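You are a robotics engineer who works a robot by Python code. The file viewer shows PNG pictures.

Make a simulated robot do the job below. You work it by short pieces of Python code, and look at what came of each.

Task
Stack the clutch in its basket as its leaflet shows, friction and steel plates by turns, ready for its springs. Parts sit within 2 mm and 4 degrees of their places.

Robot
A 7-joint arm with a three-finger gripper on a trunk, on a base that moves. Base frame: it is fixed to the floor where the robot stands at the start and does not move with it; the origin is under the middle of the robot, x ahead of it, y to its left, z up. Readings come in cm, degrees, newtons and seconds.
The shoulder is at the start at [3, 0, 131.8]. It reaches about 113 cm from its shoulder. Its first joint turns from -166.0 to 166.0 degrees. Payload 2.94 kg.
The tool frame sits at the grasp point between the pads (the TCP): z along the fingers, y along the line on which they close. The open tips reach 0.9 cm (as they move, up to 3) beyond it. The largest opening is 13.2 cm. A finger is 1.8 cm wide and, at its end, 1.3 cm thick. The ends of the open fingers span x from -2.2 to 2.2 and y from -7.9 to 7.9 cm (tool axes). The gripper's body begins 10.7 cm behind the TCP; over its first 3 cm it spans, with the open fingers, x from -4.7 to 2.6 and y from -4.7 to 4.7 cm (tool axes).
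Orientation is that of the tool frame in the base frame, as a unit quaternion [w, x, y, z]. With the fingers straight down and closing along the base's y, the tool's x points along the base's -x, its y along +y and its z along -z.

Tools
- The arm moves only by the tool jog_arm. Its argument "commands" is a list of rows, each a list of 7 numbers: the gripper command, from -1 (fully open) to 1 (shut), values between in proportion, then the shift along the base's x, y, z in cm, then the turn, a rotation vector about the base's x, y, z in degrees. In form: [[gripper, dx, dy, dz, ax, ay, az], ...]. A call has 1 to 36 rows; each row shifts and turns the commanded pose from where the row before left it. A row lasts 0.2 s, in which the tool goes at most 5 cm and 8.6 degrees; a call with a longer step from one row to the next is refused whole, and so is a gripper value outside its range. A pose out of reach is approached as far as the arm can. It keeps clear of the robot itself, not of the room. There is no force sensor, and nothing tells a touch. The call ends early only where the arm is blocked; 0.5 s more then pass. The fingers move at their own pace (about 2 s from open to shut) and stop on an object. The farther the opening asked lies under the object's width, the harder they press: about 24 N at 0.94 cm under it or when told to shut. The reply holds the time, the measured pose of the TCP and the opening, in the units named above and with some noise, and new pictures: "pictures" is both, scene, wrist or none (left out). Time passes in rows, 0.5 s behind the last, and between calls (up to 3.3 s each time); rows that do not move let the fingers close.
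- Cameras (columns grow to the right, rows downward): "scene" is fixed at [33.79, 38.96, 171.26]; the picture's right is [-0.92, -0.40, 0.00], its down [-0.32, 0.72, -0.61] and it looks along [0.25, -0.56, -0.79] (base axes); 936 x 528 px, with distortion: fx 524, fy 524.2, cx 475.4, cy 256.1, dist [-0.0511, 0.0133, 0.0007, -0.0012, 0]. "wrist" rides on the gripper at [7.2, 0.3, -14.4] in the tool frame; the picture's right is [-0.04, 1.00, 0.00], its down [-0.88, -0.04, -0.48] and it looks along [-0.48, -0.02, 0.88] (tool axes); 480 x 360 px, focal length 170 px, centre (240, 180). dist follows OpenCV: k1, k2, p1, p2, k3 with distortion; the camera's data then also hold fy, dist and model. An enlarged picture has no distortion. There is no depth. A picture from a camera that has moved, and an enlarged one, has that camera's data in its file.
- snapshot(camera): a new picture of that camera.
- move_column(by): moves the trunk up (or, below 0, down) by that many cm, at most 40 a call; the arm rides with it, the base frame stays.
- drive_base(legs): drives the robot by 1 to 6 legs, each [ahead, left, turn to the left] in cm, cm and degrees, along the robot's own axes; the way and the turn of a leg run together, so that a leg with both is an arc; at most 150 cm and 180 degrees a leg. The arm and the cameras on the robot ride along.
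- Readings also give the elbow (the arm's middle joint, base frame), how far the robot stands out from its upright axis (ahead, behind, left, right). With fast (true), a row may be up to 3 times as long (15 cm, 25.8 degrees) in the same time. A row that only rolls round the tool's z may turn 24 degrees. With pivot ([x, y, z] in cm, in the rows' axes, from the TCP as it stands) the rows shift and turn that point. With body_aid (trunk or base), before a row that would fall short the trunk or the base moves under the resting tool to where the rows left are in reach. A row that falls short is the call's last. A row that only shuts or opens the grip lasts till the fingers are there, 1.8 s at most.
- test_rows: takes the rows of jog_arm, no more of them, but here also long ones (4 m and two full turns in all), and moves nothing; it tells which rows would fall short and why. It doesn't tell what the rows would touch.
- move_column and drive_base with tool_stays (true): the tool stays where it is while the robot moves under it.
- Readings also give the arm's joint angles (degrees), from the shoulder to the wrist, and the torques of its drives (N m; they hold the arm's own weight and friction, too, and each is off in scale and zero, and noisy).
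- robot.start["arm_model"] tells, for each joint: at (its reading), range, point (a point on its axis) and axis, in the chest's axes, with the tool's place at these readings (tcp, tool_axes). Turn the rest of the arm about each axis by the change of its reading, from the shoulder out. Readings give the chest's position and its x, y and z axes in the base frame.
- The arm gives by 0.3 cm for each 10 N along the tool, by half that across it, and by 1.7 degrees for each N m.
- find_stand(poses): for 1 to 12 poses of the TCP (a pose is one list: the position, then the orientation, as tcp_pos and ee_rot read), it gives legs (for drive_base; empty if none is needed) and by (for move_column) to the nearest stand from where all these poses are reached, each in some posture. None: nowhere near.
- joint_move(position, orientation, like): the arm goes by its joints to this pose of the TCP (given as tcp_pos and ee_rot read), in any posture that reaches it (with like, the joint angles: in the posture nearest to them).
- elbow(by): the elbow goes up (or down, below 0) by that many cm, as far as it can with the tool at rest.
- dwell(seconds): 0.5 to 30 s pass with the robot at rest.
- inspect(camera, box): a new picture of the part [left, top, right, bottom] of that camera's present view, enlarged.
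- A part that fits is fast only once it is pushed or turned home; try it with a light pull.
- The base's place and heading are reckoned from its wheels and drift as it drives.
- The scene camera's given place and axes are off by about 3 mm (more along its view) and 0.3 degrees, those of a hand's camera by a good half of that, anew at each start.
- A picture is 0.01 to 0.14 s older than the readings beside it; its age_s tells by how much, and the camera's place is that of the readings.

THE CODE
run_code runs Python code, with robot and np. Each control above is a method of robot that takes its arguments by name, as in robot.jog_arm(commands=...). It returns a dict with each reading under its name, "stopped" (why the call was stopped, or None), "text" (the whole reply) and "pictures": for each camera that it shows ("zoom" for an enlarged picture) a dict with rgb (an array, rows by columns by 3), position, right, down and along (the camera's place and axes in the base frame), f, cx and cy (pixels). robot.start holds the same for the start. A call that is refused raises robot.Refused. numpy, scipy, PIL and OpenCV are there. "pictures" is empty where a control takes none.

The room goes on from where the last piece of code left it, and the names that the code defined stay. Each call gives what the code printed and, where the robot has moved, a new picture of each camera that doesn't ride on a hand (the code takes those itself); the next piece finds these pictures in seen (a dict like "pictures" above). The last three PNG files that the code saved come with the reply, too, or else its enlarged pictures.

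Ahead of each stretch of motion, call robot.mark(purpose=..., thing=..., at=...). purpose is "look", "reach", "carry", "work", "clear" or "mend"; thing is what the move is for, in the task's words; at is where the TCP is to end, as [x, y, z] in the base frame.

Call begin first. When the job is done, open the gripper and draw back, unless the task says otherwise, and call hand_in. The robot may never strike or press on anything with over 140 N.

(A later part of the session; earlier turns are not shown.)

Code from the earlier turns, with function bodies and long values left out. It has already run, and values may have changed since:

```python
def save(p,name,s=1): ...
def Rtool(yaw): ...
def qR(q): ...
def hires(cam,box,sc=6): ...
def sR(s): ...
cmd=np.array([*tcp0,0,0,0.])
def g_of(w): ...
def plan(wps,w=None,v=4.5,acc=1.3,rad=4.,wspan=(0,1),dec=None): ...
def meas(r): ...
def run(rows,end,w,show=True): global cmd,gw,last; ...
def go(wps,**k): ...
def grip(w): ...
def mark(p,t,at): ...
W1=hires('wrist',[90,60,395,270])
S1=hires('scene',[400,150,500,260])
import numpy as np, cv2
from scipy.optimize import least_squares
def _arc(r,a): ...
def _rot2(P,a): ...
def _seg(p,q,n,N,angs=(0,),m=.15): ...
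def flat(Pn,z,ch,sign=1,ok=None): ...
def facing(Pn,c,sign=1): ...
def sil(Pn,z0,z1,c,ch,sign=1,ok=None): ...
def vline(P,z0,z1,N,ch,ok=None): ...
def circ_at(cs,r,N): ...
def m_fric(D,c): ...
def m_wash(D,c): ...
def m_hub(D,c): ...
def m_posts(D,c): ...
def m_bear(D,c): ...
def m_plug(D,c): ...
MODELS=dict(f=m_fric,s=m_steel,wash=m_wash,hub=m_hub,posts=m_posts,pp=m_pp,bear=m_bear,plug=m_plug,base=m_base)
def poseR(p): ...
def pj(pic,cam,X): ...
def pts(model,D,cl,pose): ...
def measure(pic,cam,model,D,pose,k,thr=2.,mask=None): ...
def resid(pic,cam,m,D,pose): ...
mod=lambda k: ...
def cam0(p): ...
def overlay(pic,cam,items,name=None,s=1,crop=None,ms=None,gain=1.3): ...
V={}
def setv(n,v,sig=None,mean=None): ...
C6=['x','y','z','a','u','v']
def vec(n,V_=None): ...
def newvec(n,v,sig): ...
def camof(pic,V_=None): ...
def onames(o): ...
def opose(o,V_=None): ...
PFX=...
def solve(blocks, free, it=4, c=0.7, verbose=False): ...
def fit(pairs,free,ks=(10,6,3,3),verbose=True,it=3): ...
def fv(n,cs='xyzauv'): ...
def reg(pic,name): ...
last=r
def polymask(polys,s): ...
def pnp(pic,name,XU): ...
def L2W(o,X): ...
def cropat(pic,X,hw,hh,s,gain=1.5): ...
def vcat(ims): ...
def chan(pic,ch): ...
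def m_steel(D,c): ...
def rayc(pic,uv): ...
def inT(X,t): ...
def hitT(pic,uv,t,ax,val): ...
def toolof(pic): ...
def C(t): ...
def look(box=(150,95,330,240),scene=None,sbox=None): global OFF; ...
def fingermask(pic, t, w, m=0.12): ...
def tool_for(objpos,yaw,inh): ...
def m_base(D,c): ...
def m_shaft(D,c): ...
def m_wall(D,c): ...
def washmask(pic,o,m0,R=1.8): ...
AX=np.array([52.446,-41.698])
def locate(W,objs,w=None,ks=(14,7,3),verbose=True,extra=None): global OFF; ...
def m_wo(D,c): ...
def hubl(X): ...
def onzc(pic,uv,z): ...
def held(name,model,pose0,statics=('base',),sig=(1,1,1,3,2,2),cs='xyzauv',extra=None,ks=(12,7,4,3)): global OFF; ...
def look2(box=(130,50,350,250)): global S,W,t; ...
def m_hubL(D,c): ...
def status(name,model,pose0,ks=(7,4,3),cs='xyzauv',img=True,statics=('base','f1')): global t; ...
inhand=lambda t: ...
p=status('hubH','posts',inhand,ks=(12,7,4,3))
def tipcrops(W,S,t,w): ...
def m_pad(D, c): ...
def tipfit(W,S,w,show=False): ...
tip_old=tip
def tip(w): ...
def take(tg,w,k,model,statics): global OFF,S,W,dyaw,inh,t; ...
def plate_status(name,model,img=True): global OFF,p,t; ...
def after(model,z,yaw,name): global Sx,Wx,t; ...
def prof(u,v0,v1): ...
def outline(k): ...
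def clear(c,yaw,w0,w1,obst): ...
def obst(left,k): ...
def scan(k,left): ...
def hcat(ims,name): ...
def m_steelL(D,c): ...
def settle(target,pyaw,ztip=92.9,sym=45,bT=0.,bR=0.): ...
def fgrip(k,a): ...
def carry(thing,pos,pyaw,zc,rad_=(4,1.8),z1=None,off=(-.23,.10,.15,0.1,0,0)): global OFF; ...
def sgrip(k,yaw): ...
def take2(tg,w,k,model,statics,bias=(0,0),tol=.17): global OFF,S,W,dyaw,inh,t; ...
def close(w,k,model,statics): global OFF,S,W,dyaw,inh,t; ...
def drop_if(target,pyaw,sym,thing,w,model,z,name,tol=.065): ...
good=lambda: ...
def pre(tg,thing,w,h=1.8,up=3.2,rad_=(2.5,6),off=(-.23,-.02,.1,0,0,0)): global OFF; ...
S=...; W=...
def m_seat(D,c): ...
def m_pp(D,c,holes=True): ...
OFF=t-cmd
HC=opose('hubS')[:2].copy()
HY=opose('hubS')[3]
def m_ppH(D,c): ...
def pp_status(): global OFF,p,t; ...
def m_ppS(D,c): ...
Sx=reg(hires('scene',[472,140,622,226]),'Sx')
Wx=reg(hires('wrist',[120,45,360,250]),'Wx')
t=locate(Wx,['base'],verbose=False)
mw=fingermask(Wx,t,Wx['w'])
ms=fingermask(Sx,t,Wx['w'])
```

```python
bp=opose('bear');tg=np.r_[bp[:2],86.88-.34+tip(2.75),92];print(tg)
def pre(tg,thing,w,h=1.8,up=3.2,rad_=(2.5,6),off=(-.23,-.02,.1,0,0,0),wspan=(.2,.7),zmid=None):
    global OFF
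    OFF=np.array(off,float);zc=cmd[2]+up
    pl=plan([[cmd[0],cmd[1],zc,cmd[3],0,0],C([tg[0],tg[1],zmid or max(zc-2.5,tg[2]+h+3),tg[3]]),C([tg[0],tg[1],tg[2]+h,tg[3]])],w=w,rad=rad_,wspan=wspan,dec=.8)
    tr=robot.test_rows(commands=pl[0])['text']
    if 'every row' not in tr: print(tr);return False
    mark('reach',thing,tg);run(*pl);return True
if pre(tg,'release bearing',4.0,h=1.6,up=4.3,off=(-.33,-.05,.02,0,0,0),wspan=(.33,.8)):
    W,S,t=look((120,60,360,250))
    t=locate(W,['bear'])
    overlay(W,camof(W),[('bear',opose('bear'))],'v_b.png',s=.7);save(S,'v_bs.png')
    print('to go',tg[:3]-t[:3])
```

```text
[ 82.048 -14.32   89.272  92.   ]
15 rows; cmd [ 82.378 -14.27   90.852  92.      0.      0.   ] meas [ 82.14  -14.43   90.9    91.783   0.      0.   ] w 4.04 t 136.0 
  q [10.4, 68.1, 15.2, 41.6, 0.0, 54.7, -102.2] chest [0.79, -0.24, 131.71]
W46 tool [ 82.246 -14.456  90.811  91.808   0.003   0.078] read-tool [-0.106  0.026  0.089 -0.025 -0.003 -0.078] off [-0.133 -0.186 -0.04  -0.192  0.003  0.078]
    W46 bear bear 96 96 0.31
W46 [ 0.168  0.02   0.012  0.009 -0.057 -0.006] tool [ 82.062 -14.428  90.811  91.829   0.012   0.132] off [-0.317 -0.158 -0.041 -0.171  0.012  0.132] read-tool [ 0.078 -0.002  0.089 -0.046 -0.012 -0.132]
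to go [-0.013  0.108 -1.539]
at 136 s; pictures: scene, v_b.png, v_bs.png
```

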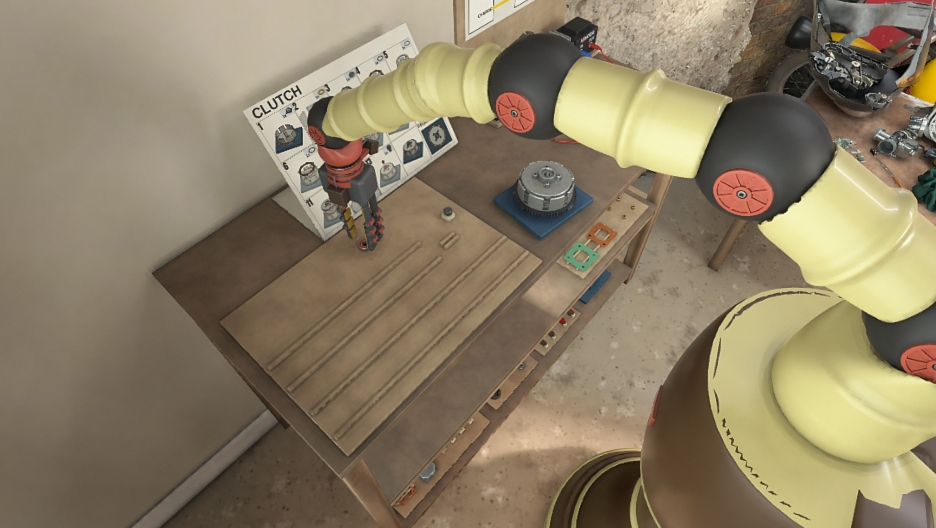

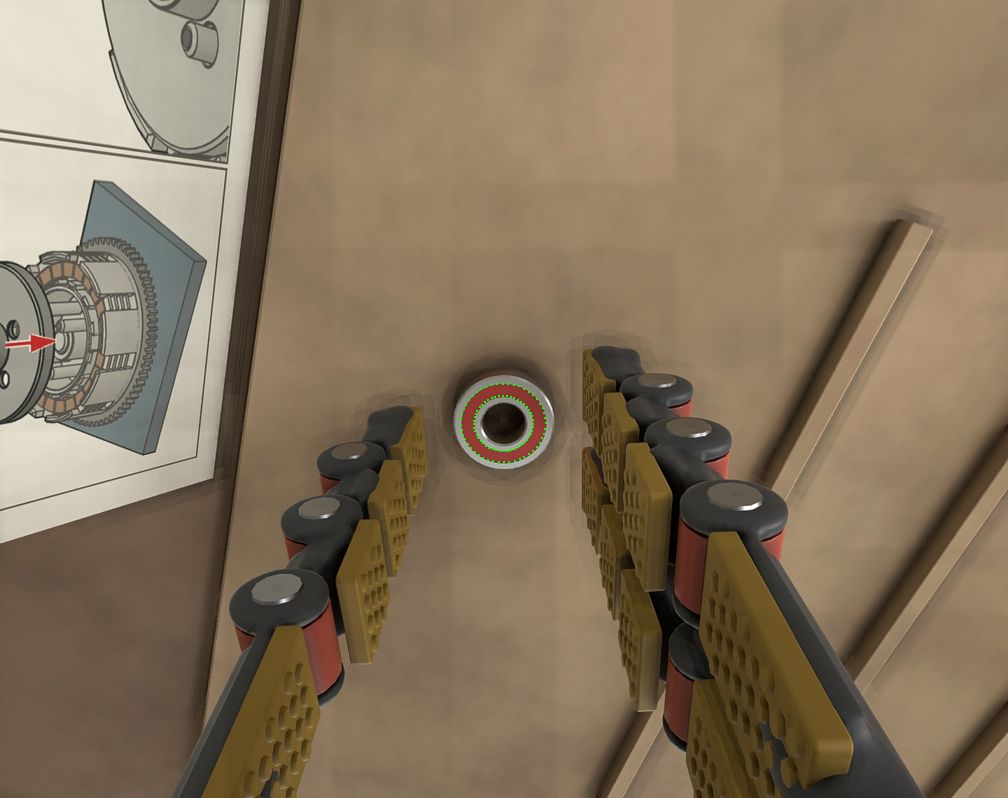

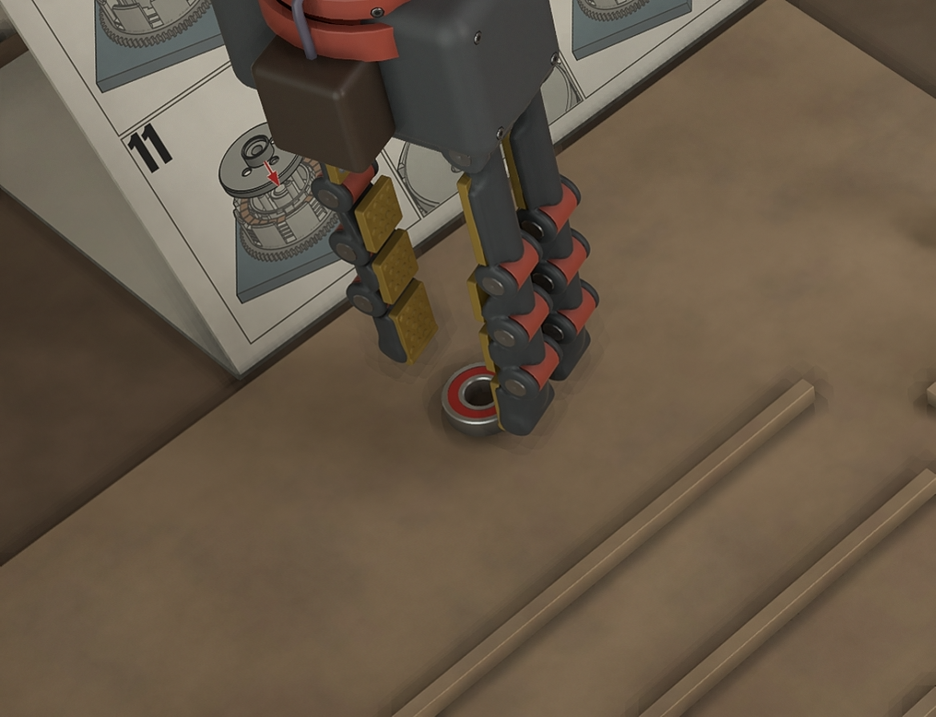

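```python
nm=tipfit(W,S,4.04);print(opose(nm),'tip z world (edge-0.08)',opose(nm)[2]-.08,'by tool',t[2]-tip(4.04))
tipfit(W1,S1,4.79)
tipcrops(W,S,t,4.04).crop((0,0,704,1408)).resize((352,704)).save('v_t.png')
```

```text
W46 4.04 [-0.    -2.017  2.564] model 2.758 [14, 14] 0.026
[ 84.072 -14.363  88.242  91.829   0.      0.   ] tip z world (edge-0.08) 88.16246830410797 by tool 88.0528707964001
W1 4.79 [ 0.    -2.421  2.66 ] model 2.741 [14, 14] 0.024
at 136 s; pictures: v_t.png
```

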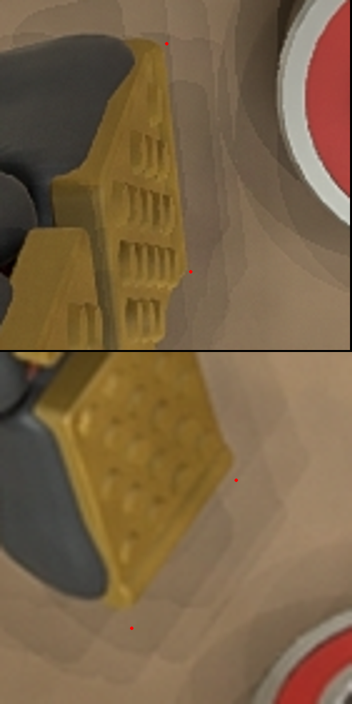

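```python
def padpose(t,w): return np.r_[t[:3]+sR(t)@np.array([0,-w/2-.02,tip_old(w)-.14]),t[3],t[4],t[5]]
def locate_pad(W,S,prs,w=None):
    global OFF
    w=W['w'] if w is None else w;n=W['name'];names=fv(n)
    for k in(10,5,3,3):
        ms_=[(o,measure(W,camof(W),m,V,opose(o),k,mask=fingermask(W,toolof(W),w))) for o,m in prs]
        mp=measure(S,camof(S),'pad',V,padpose(toolof(W),w),max(k,5))
        def f(x):
            V.update(zip(names,x))
            return np.concatenate([resid(W,camof(W),m,V,opose(o))*.5 for o,m in ms_]+[resid(S,camof(S),mp,V,padpose(toolof(W),w)),x/np.array([.1,.1,.1,.07,.07,.1])])
        s=least_squares(f,vec(n),loss='soft_l1');f(s.x)
    t=toolof(W);OFF=t-cmd;print(n,vec(n),'tool',t,'off',OFF,'pad pts',len(mp['idx']),np.median(resid(S,camof(S),mp,V,padpose(t,w))).round(2));return t
t=locate_pad(W,S,[('bear','bear')])
OFF[4:]=0;c=C(tg);c[1]-=.05;c[3]=cmd[3]
go([c],acc=.55,dec=.4)
W,S,t=look((200,120,280,180),scene=bp[:3],sbox=None);t=locate_pad(W,S,[('bear','bear')]);print('err',Rtool(t[3]).T@(tg[:3]-t[:3]))
hcat([overlay(W,camof(W),[('bear',opose('bear'))],s=1.5),cropat(S,bp[:3]+[0,0,1],110,90,3)[0]],'')
```

```text
W46 [ 0.182  0.03  -0.054  0.001 -0.016 -0.003] tool [ 82.06  -14.453  90.873  91.813   0.004   0.094] off [-0.319 -0.183  0.022 -0.187  0.004  0.094] pad pts 14 0.08
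4 rows; cmd [ 82.367 -14.187  89.25   92.      0.      0.   ] meas [ 82.06  -14.26   89.32   91.783   0.      0.   ] w 4.04 t 137.1 
  q [10.3, 69.4, 15.3, 41.0, 0.0, 53.9, -102.1] chest [0.79, -0.23, 131.71]
W47 tool [ 82.01  -14.339  89.15   91.857  -0.089   0.115] read-tool [ 0.05   0.079  0.17  -0.074  0.089 -0.115] off [-0.357 -0.152 -0.1   -0.143 -0.089  0.115]
W47 [ 0.011  0.117 -0.142  0.008  0.002  0.003] tool [ 82.001 -14.3    89.331  91.858  -0.081   0.111] off [-0.366 -0.113  0.081 -0.142 -0.081  0.111] pad pts 14 0.09
err [ 0.021 -0.047  0.059]
at 137 s; pictures: scene, v039.png
```

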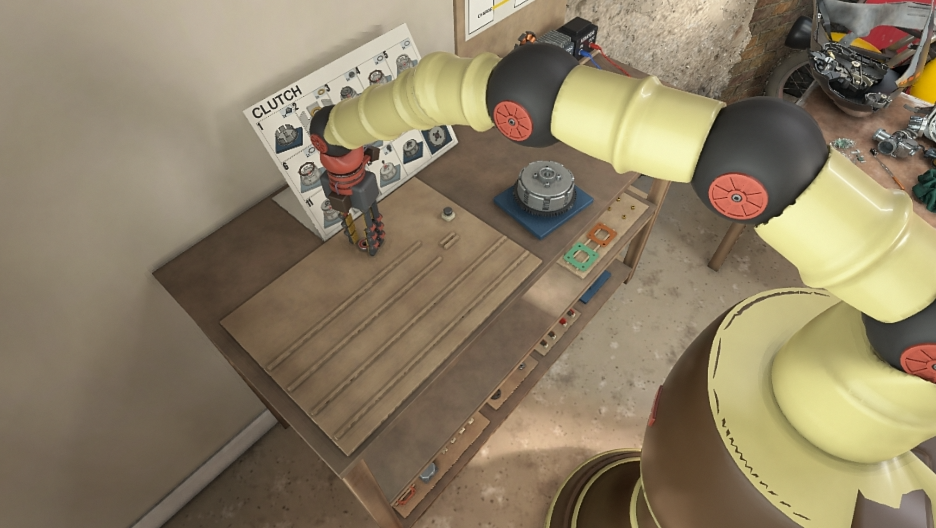

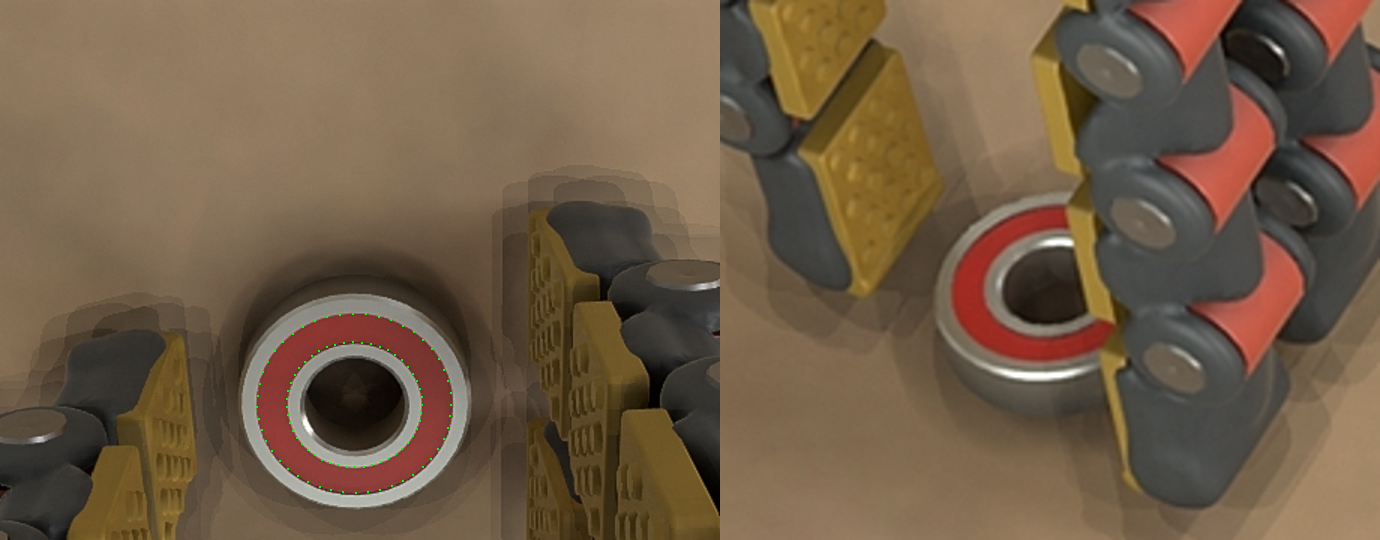

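```python
grip(2.2)
W,S,t=look((200,120,280,180),scene=bp[:3])
newvec('bearG',opose('bear'),[1,1,.02,1,1,1])
ms=fingermask(S,t,W['w']);fit([(S,'bearG','bear',ms)],fv('bearG','xy'),ks=(5,3));print(opose('bearG')-opose('bear'))
t=locate_pad(W,S,[('bearG','bear')]);inh=inT(opose('bearG')[:3],t);dyaw=t[3];print(inh,'overlap',tip(W['w'])-(inh[2]-.815))
hcat([overlay(W,camof(W),[('bear',opose('bearG'))],s=1.5),cropat(S,bp[:3]+[0,0,1],110,90,3)[0]],'')
```

```text
1 rows; cmd [ 82.367 -14.187  89.25   92.      0.      0.   ] meas [ 82.1   -14.24   89.34   91.783   0.      0.   ] w 2.73 t 138.5 
  q [10.3, 69.6, 15.2, 40.8, 0.0, 54.1, -102.1] chest [0.79, -0.23, 131.71]
W48 tool [ 82.049 -14.326  89.162  91.856  -0.075   0.16 ] read-tool [ 0.051  0.086  0.178 -0.073  0.075 -0.16 ] off [-0.318 -0.138 -0.088 -0.144 -0.075  0.16 ]
    S48 bearG bear 7 7 0.03
[-0.095 -0.004  0.     0.     0.     0.   ]
W48 [ 0.062  0.129 -0.083  0.007 -0.008  0.009] tool [ 81.986 -14.248  89.297  91.868  -0.068   0.163] off [-0.381 -0.061  0.047 -0.132 -0.068  0.163] pad pts 14 0.16
[0.072 0.026 3.232] overlap 0.3135651961604169
at 139 s; pictures: scene, v040.png
```

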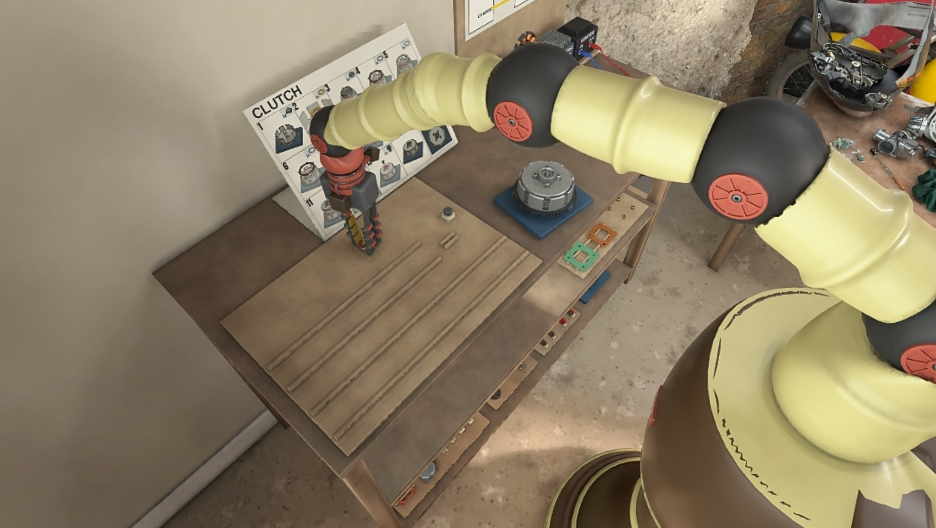

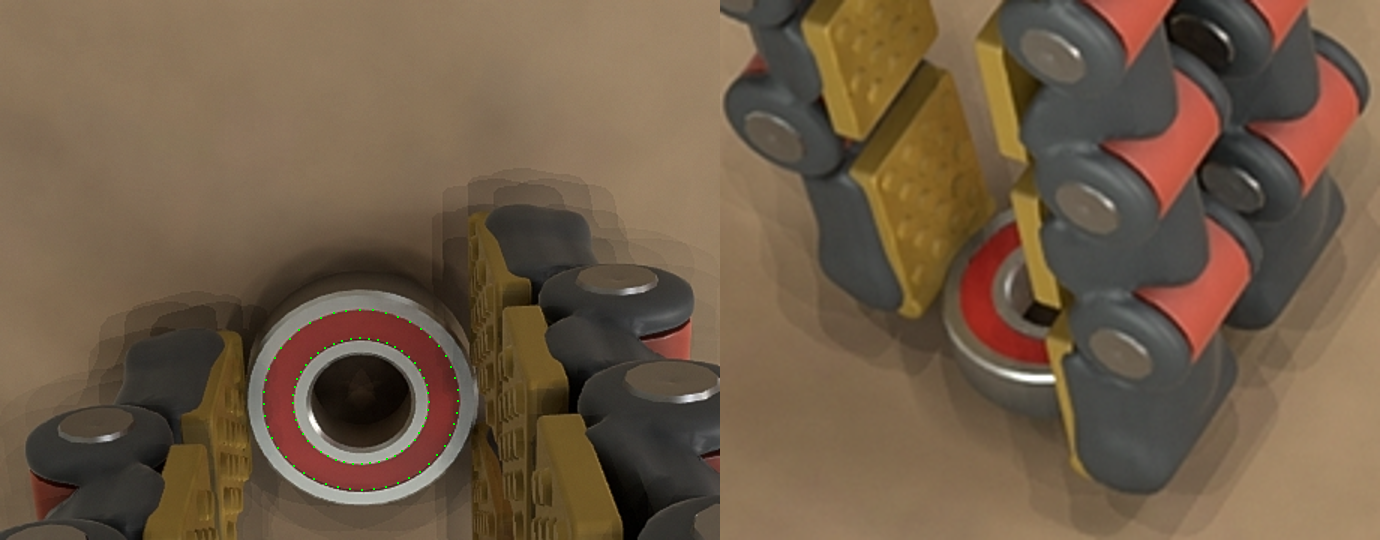

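```python
PC=opose('PP')[:2].copy();dyaw=0
def small_status(model,name='H',cs='xyzuv'):
    global t,p,OFF
    look2((120,45,360,250));t0_=toolof(W)
    mw=fingermask(W,t0_,W['w'],.05);ms=fingermask(S,t0_,W['w'],.03)
    fit([(W,'base','base',mw)],fv(W['name']),ks=(14,7,3),verbose=False)
    newvec(name,inhand(toolof(W)),[1,1,1,3,1.,1.])
    def ov(pic,m0,R=1.5):
        def f(X,uv):
            c=camof(pic)[0];q=opose(name);m=m0(X,uv)
            for h in HS:
                Q=X+(c-X)*((q[2]+h-X[:,2])/(c[2]-X[:,2]))[:,None];m=m|(np.linalg.norm(Q[:,:2]-q[:2],axis=1)<R)
            return m
        return f
    def boss(pic,m0):
        def f(X,uv):
            c=camof(pic)[0];Q=X+(c-X)*((94.38-X[:,2])/(c[2]-X[:,2]))[:,None]
            return m0(X,uv)|((np.linalg.norm(Q[:,:2]-PC,axis=1)<1.8)&(X[:,2]<94))
        return f
    st=[(W,'base','base',mw),(W,'hubS','posts',boss(W,ov(W,mw))),(W,'PP','ppS',ov(W,mw))]
    hd=[(W,name,model,mw),(S,name,model,ms)]
    fit(st,fv(W['name']),ks=(5,3),verbose=False);fit(hd,fv(name,'xyz'),ks=(7,5,3),verbose=False)
    B,sd=fit(st+hd,fv(W['name'])+fv(name,cs),ks=(3,3))
    t=toolof(W);p=opose(name);OFF=t-cmd
    print('tool',t,'off',OFF,'\n H',p,'in hand',inT(p[:3],t),'to seat',TC-p[:2],'tips z',round(t[2]-tip(W['w']),3),'torques',last['joint torques'])
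    it=[(model,p),('seat',opose('PP')),('posts',opose('hubS'))]
    hcat([overlay(W,camof(W),it,s=700,crop=True),overlay(S,camof(S),it[:1],s=4,crop=[360,110,570,300])],'')
HS=(0,.4,.8);TC=PC
if carry('release bearing',[*PC,94.8],100,97,rad_=(3,2),z1=90.5,off=(-.3,.04,.03,0.1,0,0)): small_status('bear')
```

```text
16 rows; cmd [ 52.805 -41.704  98.002  99.9     0.      0.   ] meas [ 52.47  -41.72   98.04   99.817   0.088  -0.074] w 2.73 t 142.8 
  q [40.2, 35.5, 31.0, 74.9, 0.4, 38.2, -140.5] chest [0.66, -0.36, 131.68]
W49 tool [ 52.678 -41.776  97.972  99.966   0.185  -0.158] read-tool [-0.208  0.056  0.068 -0.15  -0.097  0.084] off [-0.127 -0.072 -0.03   0.066  0.185 -0.158]
    W49 base base 128 128 0.05
    W49 hubS posts 23 23 0.09
    W49 PP ppS 42 41 0.08
    W49 H bear 96 96 0.38
    S49 H bear 90 90 0.11
tool [ 52.536 -41.64   98.034  99.922   0.183  -0.095] off [-0.269  0.064  0.032  0.022  0.183 -0.095] 
 H [ 52.526 -41.705  94.803  99.922   0.401  -0.134] in hand [0.071 0.028 3.232] to seat [-0.034 -0.034] tips z 95.304 torques [-2.89, -33.57, -20.66, -10.71, 0.31, -0.07, -0.03]
at 143 s; pictures: scene, v041.png
```

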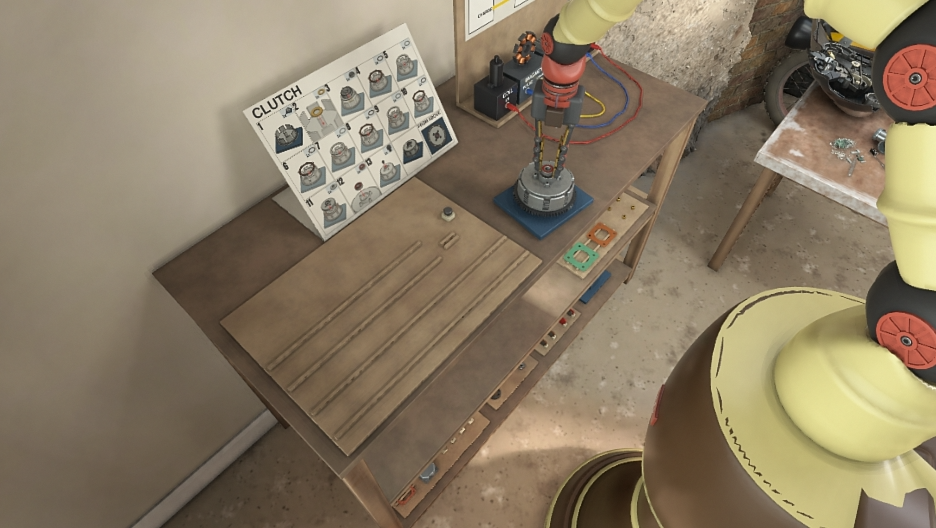

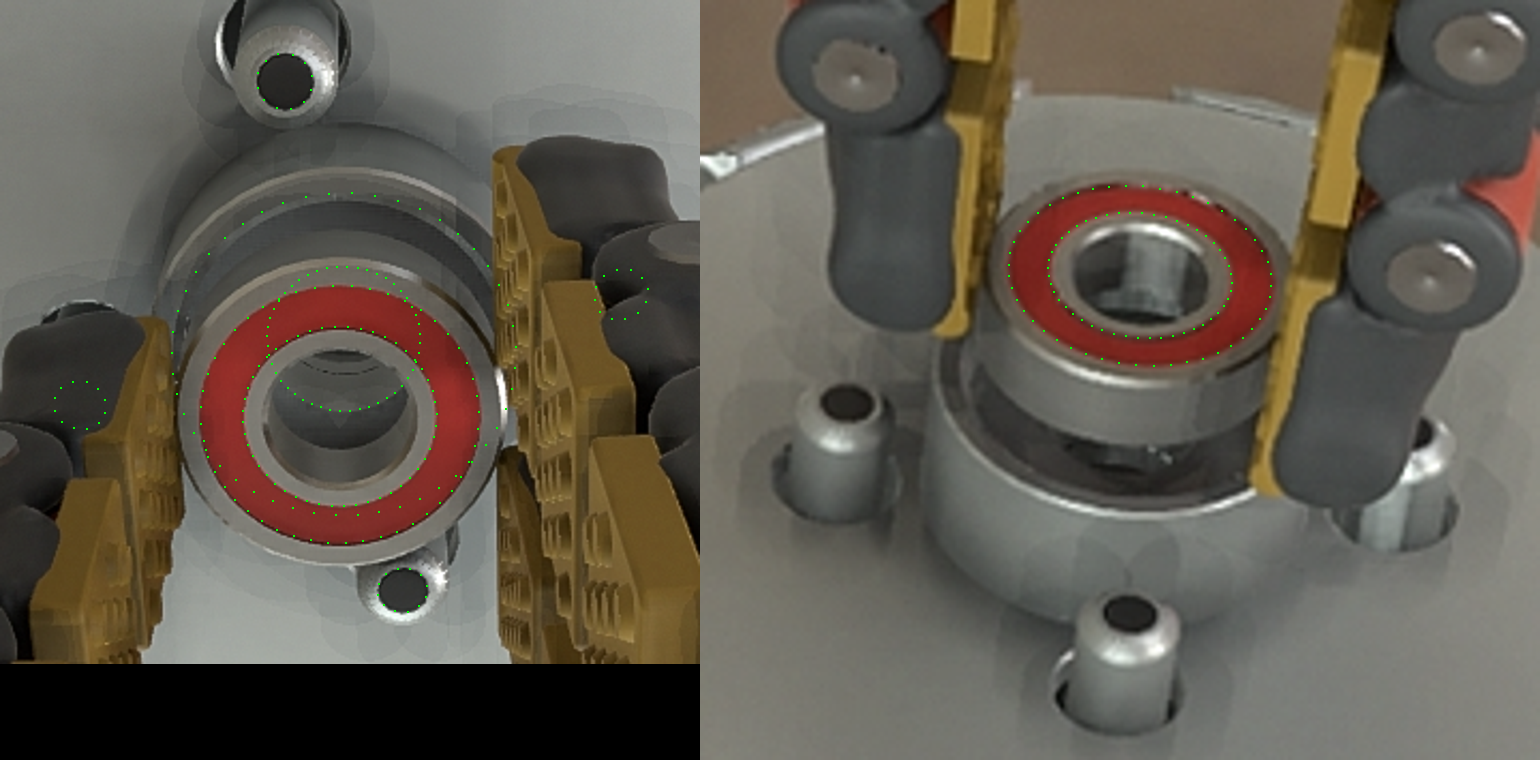

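```python
def m_seat2(D,c):
    E=m_seat(D,c)
    if c[2]>40:E[1]['ok'][:]=False
    return E
MODELS['seat2']=m_seat2;PFX['seat2']='p_'
newvec('SE',opose('PP')*[1,1,1,1,0,0],[1,1,1,1,1,1])
tx=toolof(Wx)
B,sd=fit([(Wx,'SE','seat2'),(Sx,'SE','seat2')],fv('SE','xyz'),ks=(6,4,3));print(opose('SE'),opose('PP'))
mw=fingermask(W,t,W['w'],.05)
def hidb(X,uv):
    c=camof(W)[0];m=mw(X,uv)
    for h in HS:
        Q=X+(c-X)*((p[2]+h-X[:,2])/(c[2]-X[:,2]))[:,None];m=m|(np.linalg.norm(Q[:,:2]-p[:2],axis=1)<1.5)
    return m
m=measure(W,camof(W),'seat2',V,opose('SE'),6,mask=hidb);print(resid(W,camof(W),m,V,opose('SE')).round(1))
hcat([overlay(Wx,camof(Wx),[('seat',opose('SE')),('posts',opose('hubS'))],s=600,crop=True),overlay(W,camof(W),[('seat',opose('SE')),('posts',opose('hubS'))],s=600,crop=True),overlay(Sx,camof(Sx),[('seat',opose('SE'))],s=600,crop=True)],'')
```

```text
Wx SE seat2 80 80 0.1
    Sx SE seat2 43 42 0.26
[ 52.495 -41.734  91.972  19.666   0.      0.   ] [ 52.492 -41.739  91.991  19.666   0.12    0.061]
[-3.9 -3.6 -3.5 -3.4 -3.4 -3.2 -3.2 -3.  -2.9 -3.1 -3.4 -3.5 -3.7 -3.9  3.1  2.6  0.6 -0.2]
at 143 s; pictures: v042.png
```

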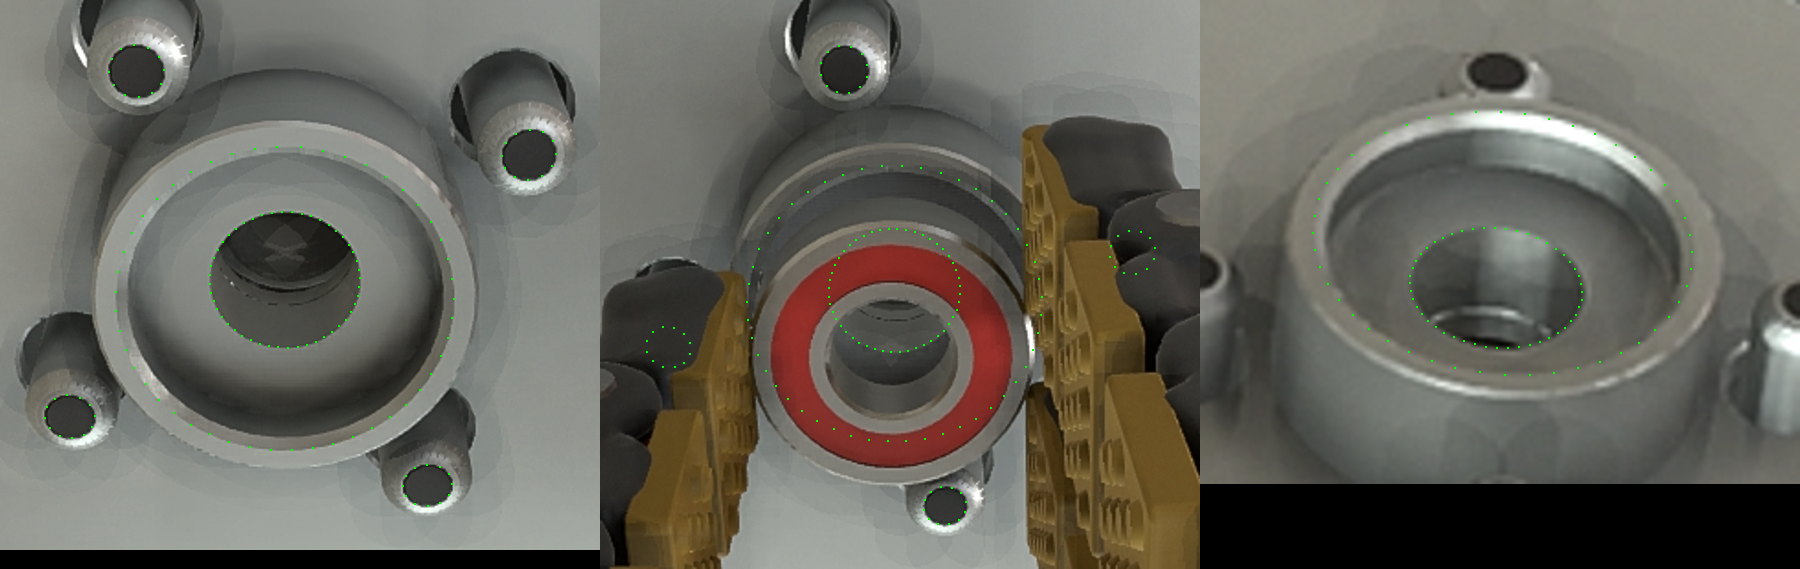

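```python
TC=PC=opose('SE')[:2].copy()
go([cmd+[-.015,-.02,-.42,0,0,0]],acc=.15,dec=.12)
small_status('bear')
```

```text
4 rows; cmd [ 52.79  -41.724  97.582  99.9     0.      0.   ] meas [ 52.5   -41.68   97.66   99.817   0.175  -0.148] w 2.73 t 143.8 
  q [40.3, 36.0, 31.1, 74.7, 0.5, 38.0, -140.6] chest [0.65, -0.36, 131.68]
W50 tool [ 52.516 -41.839  97.7    99.965   0.171  -0.149] read-tool [-0.016  0.159 -0.04  -0.148  0.004  0.001] off [-0.274 -0.115  0.118  0.065  0.171 -0.149]
    W50 base base 127 127 0.05
    W50 hubS posts 24 24 0.08
    W50 PP ppS 38 37 0.07
    W50 H bear 96 96 0.38
    S50 H bear 96 96 0.1
tool [ 52.538 -41.739  97.666  99.934   0.165  -0.124] off [-0.252 -0.015  0.084  0.034  0.165 -0.124] 
 H [ 52.529 -41.805  94.434  99.935   0.377  -0.139] in hand [0.071 0.028 3.231] to seat [-0.034  0.071] tips z 94.935 torques [-1.29, -33.99, -19.98, -10.68, 0.35, -0.11, -0.06]
at 144 s; pictures: scene, v043.png
```

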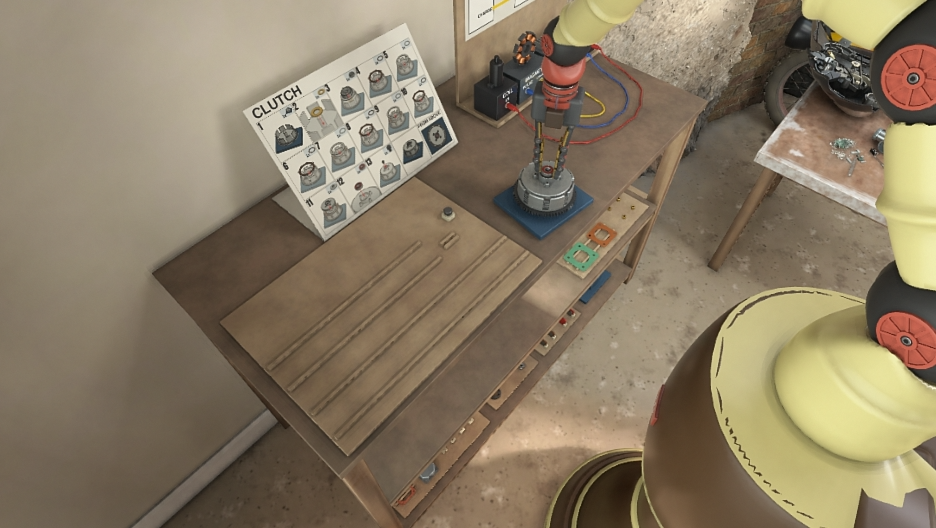

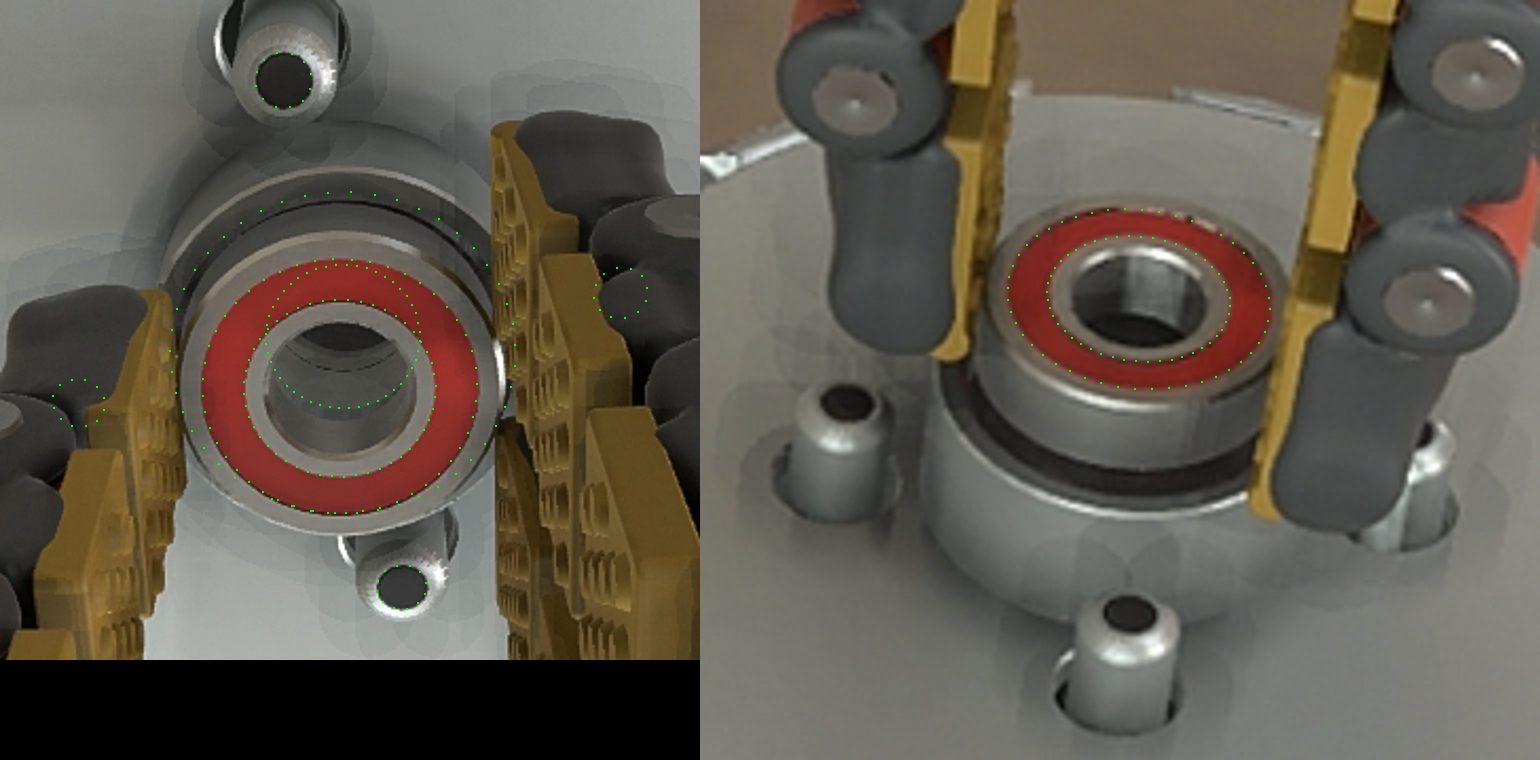

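```python
go([cmd+[-.022,.042,-.1,0,0,0],cmd+[-.022,.042,-.38,0,0,0]],v=.12,acc=.1,dec=.1,rad=.05)
small_status('bear')
```

```text
5 rows; cmd [ 52.768 -41.682  97.202  99.9     0.      0.   ] meas [ 52.51  -41.79   97.19   99.817   0.175  -0.148] w 2.73 t 145.0 
  q [40.3, 36.3, 31.2, 74.6, 0.5, 37.7, -140.6] chest [0.66, -0.36, 131.68]
W51 tool [ 52.47  -41.738  97.231 100.038   0.181  -0.162] read-tool [ 0.04  -0.052 -0.041 -0.222 -0.006  0.014] off [-0.298 -0.056  0.029  0.138  0.181 -0.162]
    W51 base base 125 125 0.05
    W51 hubS posts 24 24 0.09
    W51 PP ppS 39 39 0.08
    W51 H bear 96 96 0.38
    S51 H bear 96 96 0.09
tool [ 52.498 -41.657  97.256  99.939   0.167  -0.107] off [-0.27   0.025  0.054  0.039  0.167 -0.107] 
 H [ 52.489 -41.722  94.023  99.939   0.394  -0.205] in hand [0.071 0.028 3.232] to seat [ 0.006 -0.012] tips z 94.525 torques [-1.96, -34.76, -20.99, -10.18, 0.21, 0.02, 0.02]
at 145 s; pictures: scene, v044.png
```

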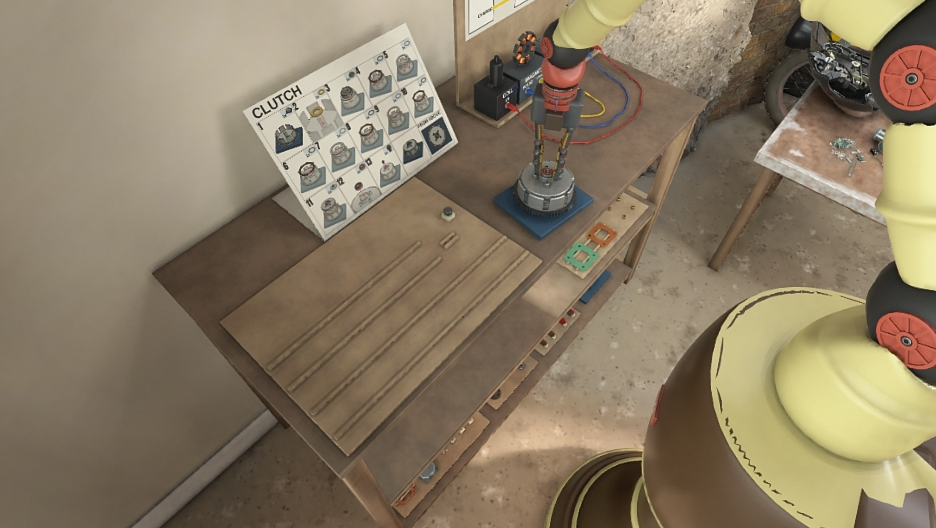

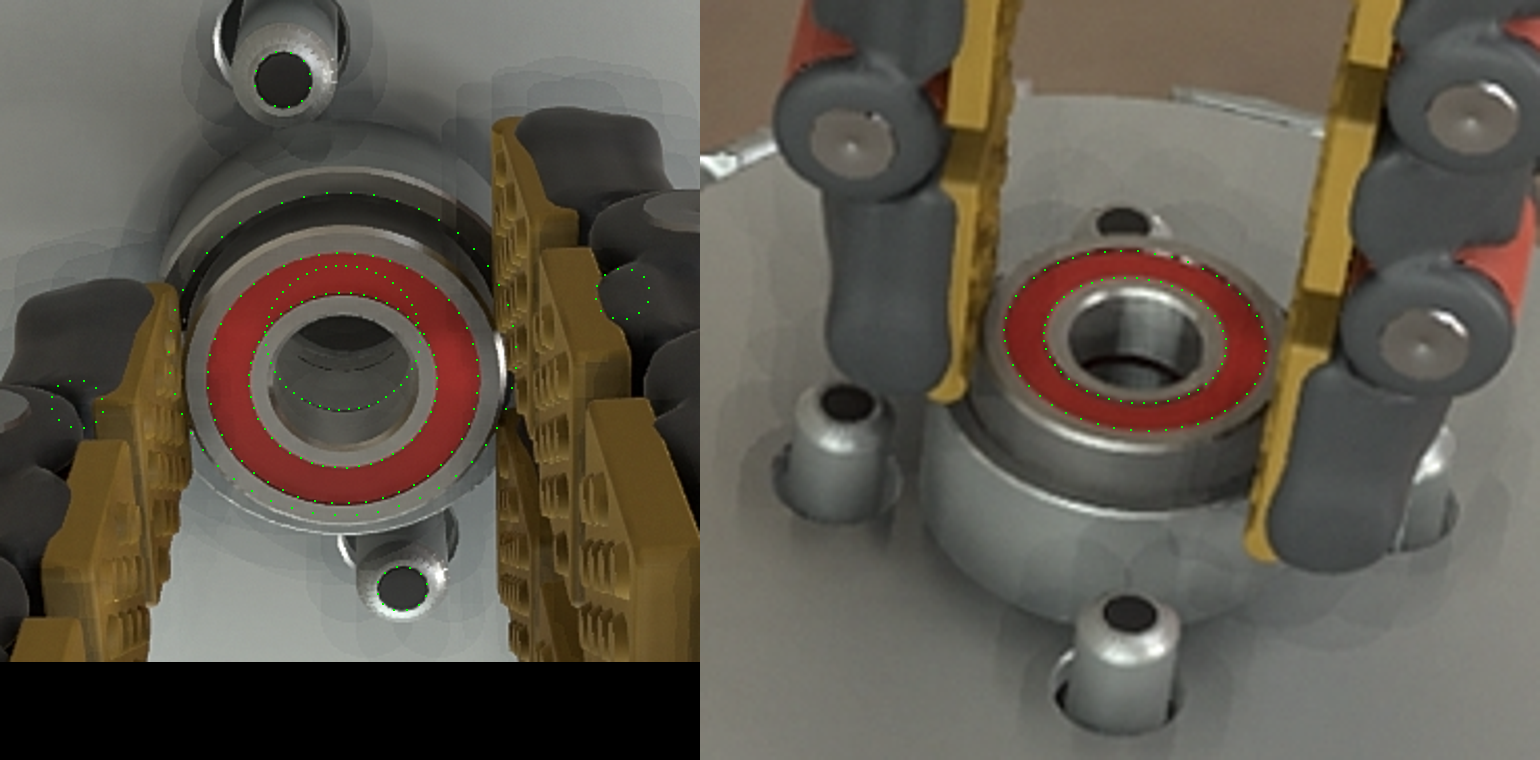

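```python
mark('clear','release bearing',t);grip(3.6)
def rest_status(model,name,pose,cs='xyzuv'):
    global Wx,Sx,t
    Sx=reg(hires('scene',[472,140,622,226]),'Sx');Wx=reg(hires('wrist',[120,45,360,250]),'Wx');t=locate(Wx,['base'],verbose=False)
    mw=fingermask(Wx,t,Wx['w'],.05);ms=fingermask(Sx,t,Wx['w'],.03)
    newvec(name,pose,[1,1,1,1,2,2])
    B,sd=fit([(Wx,name,model,mw),(Sx,name,model,ms)],fv(name,cs),ks=(7,4,3));print(name,opose(name),'to seat',PC-opose(name)[:2],'to axis',AX-opose(name)[:2])
    hcat([overlay(Wx,camof(Wx),[(model,opose(name)),('posts',opose('hubS'))],s=700,crop=True),overlay(Sx,camof(Sx),[(model,opose(name))],s=4,crop=[360,110,570,300])],'')
rest_status('bear','BE',[*PC,93.85,0,0,0])
```

```text
1 rows; cmd [ 52.768 -41.682  97.202  99.9     0.      0.   ] meas [ 52.6   -41.73   97.21   99.817   0.161   0.014] w 3.56 t 146.0 
  q [40.2, 36.3, 31.2, 74.6, 0.5, 37.7, -140.5] chest [0.65, -0.36, 131.68]
Wx [-0.004  0.031  0.044  0.023  0.037 -0.08 ] tool [ 52.507 -41.63   97.217  99.932   0.254  -0.103] off [-0.261  0.052  0.015  0.032  0.254 -0.103] read-tool [ 0.093 -0.1   -0.007 -0.116 -0.093  0.116]
    Wx BE bear 96 96 0.4
    Sx BE bear 96 96 0.11
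BE [ 52.487 -41.695  93.839   0.      0.42    0.036] to seat [ 0.008 -0.039] to axis [-0.041 -0.003]
at 146 s; pictures: scene, v045.png
```

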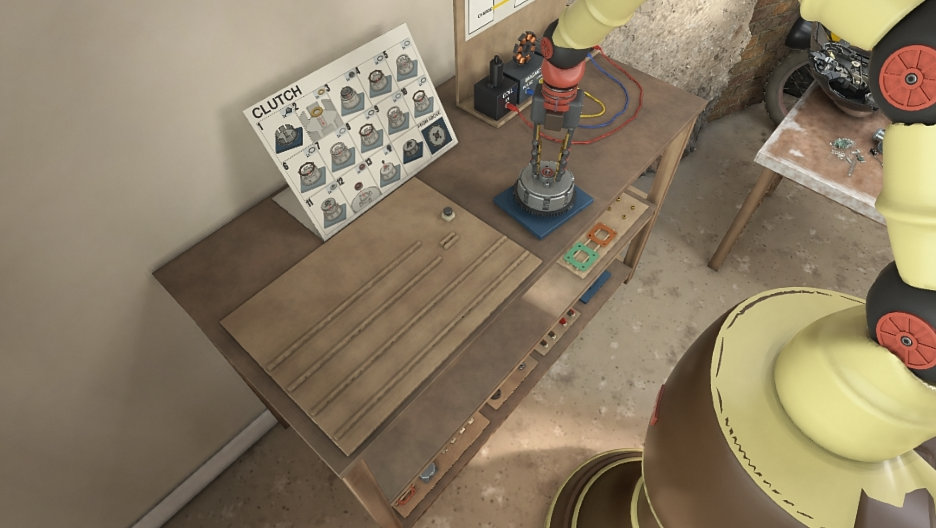

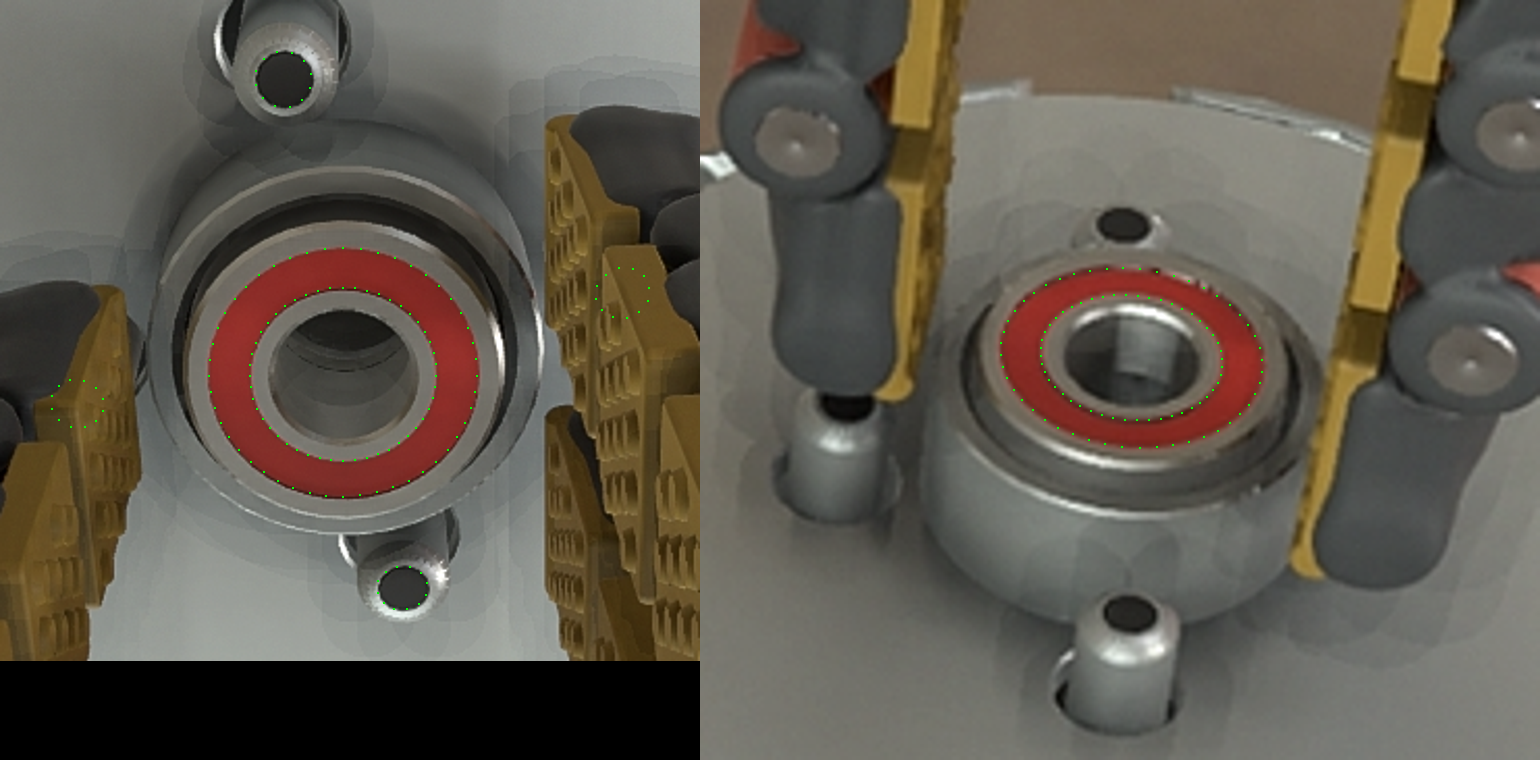

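```python
import inspect as _I
print(cmd, OFF, opose('plug'), opose('BE'), HS, TC, PC)
```

```text
[ 52.768 -41.682  97.202  99.9     0.      0.   ] [-0.261  0.052  0.015  0.032  0.254 -0.103] [ 69.74  -28.609  88.352   0.      0.      0.   ] [ 52.487 -41.695  93.839   0.      0.42    0.036] (0, 0.4, 0.8) [ 52.495 -41.734] [ 52.495 -41.734]
at 146 s; pictures: none, as the robot has not moved
```

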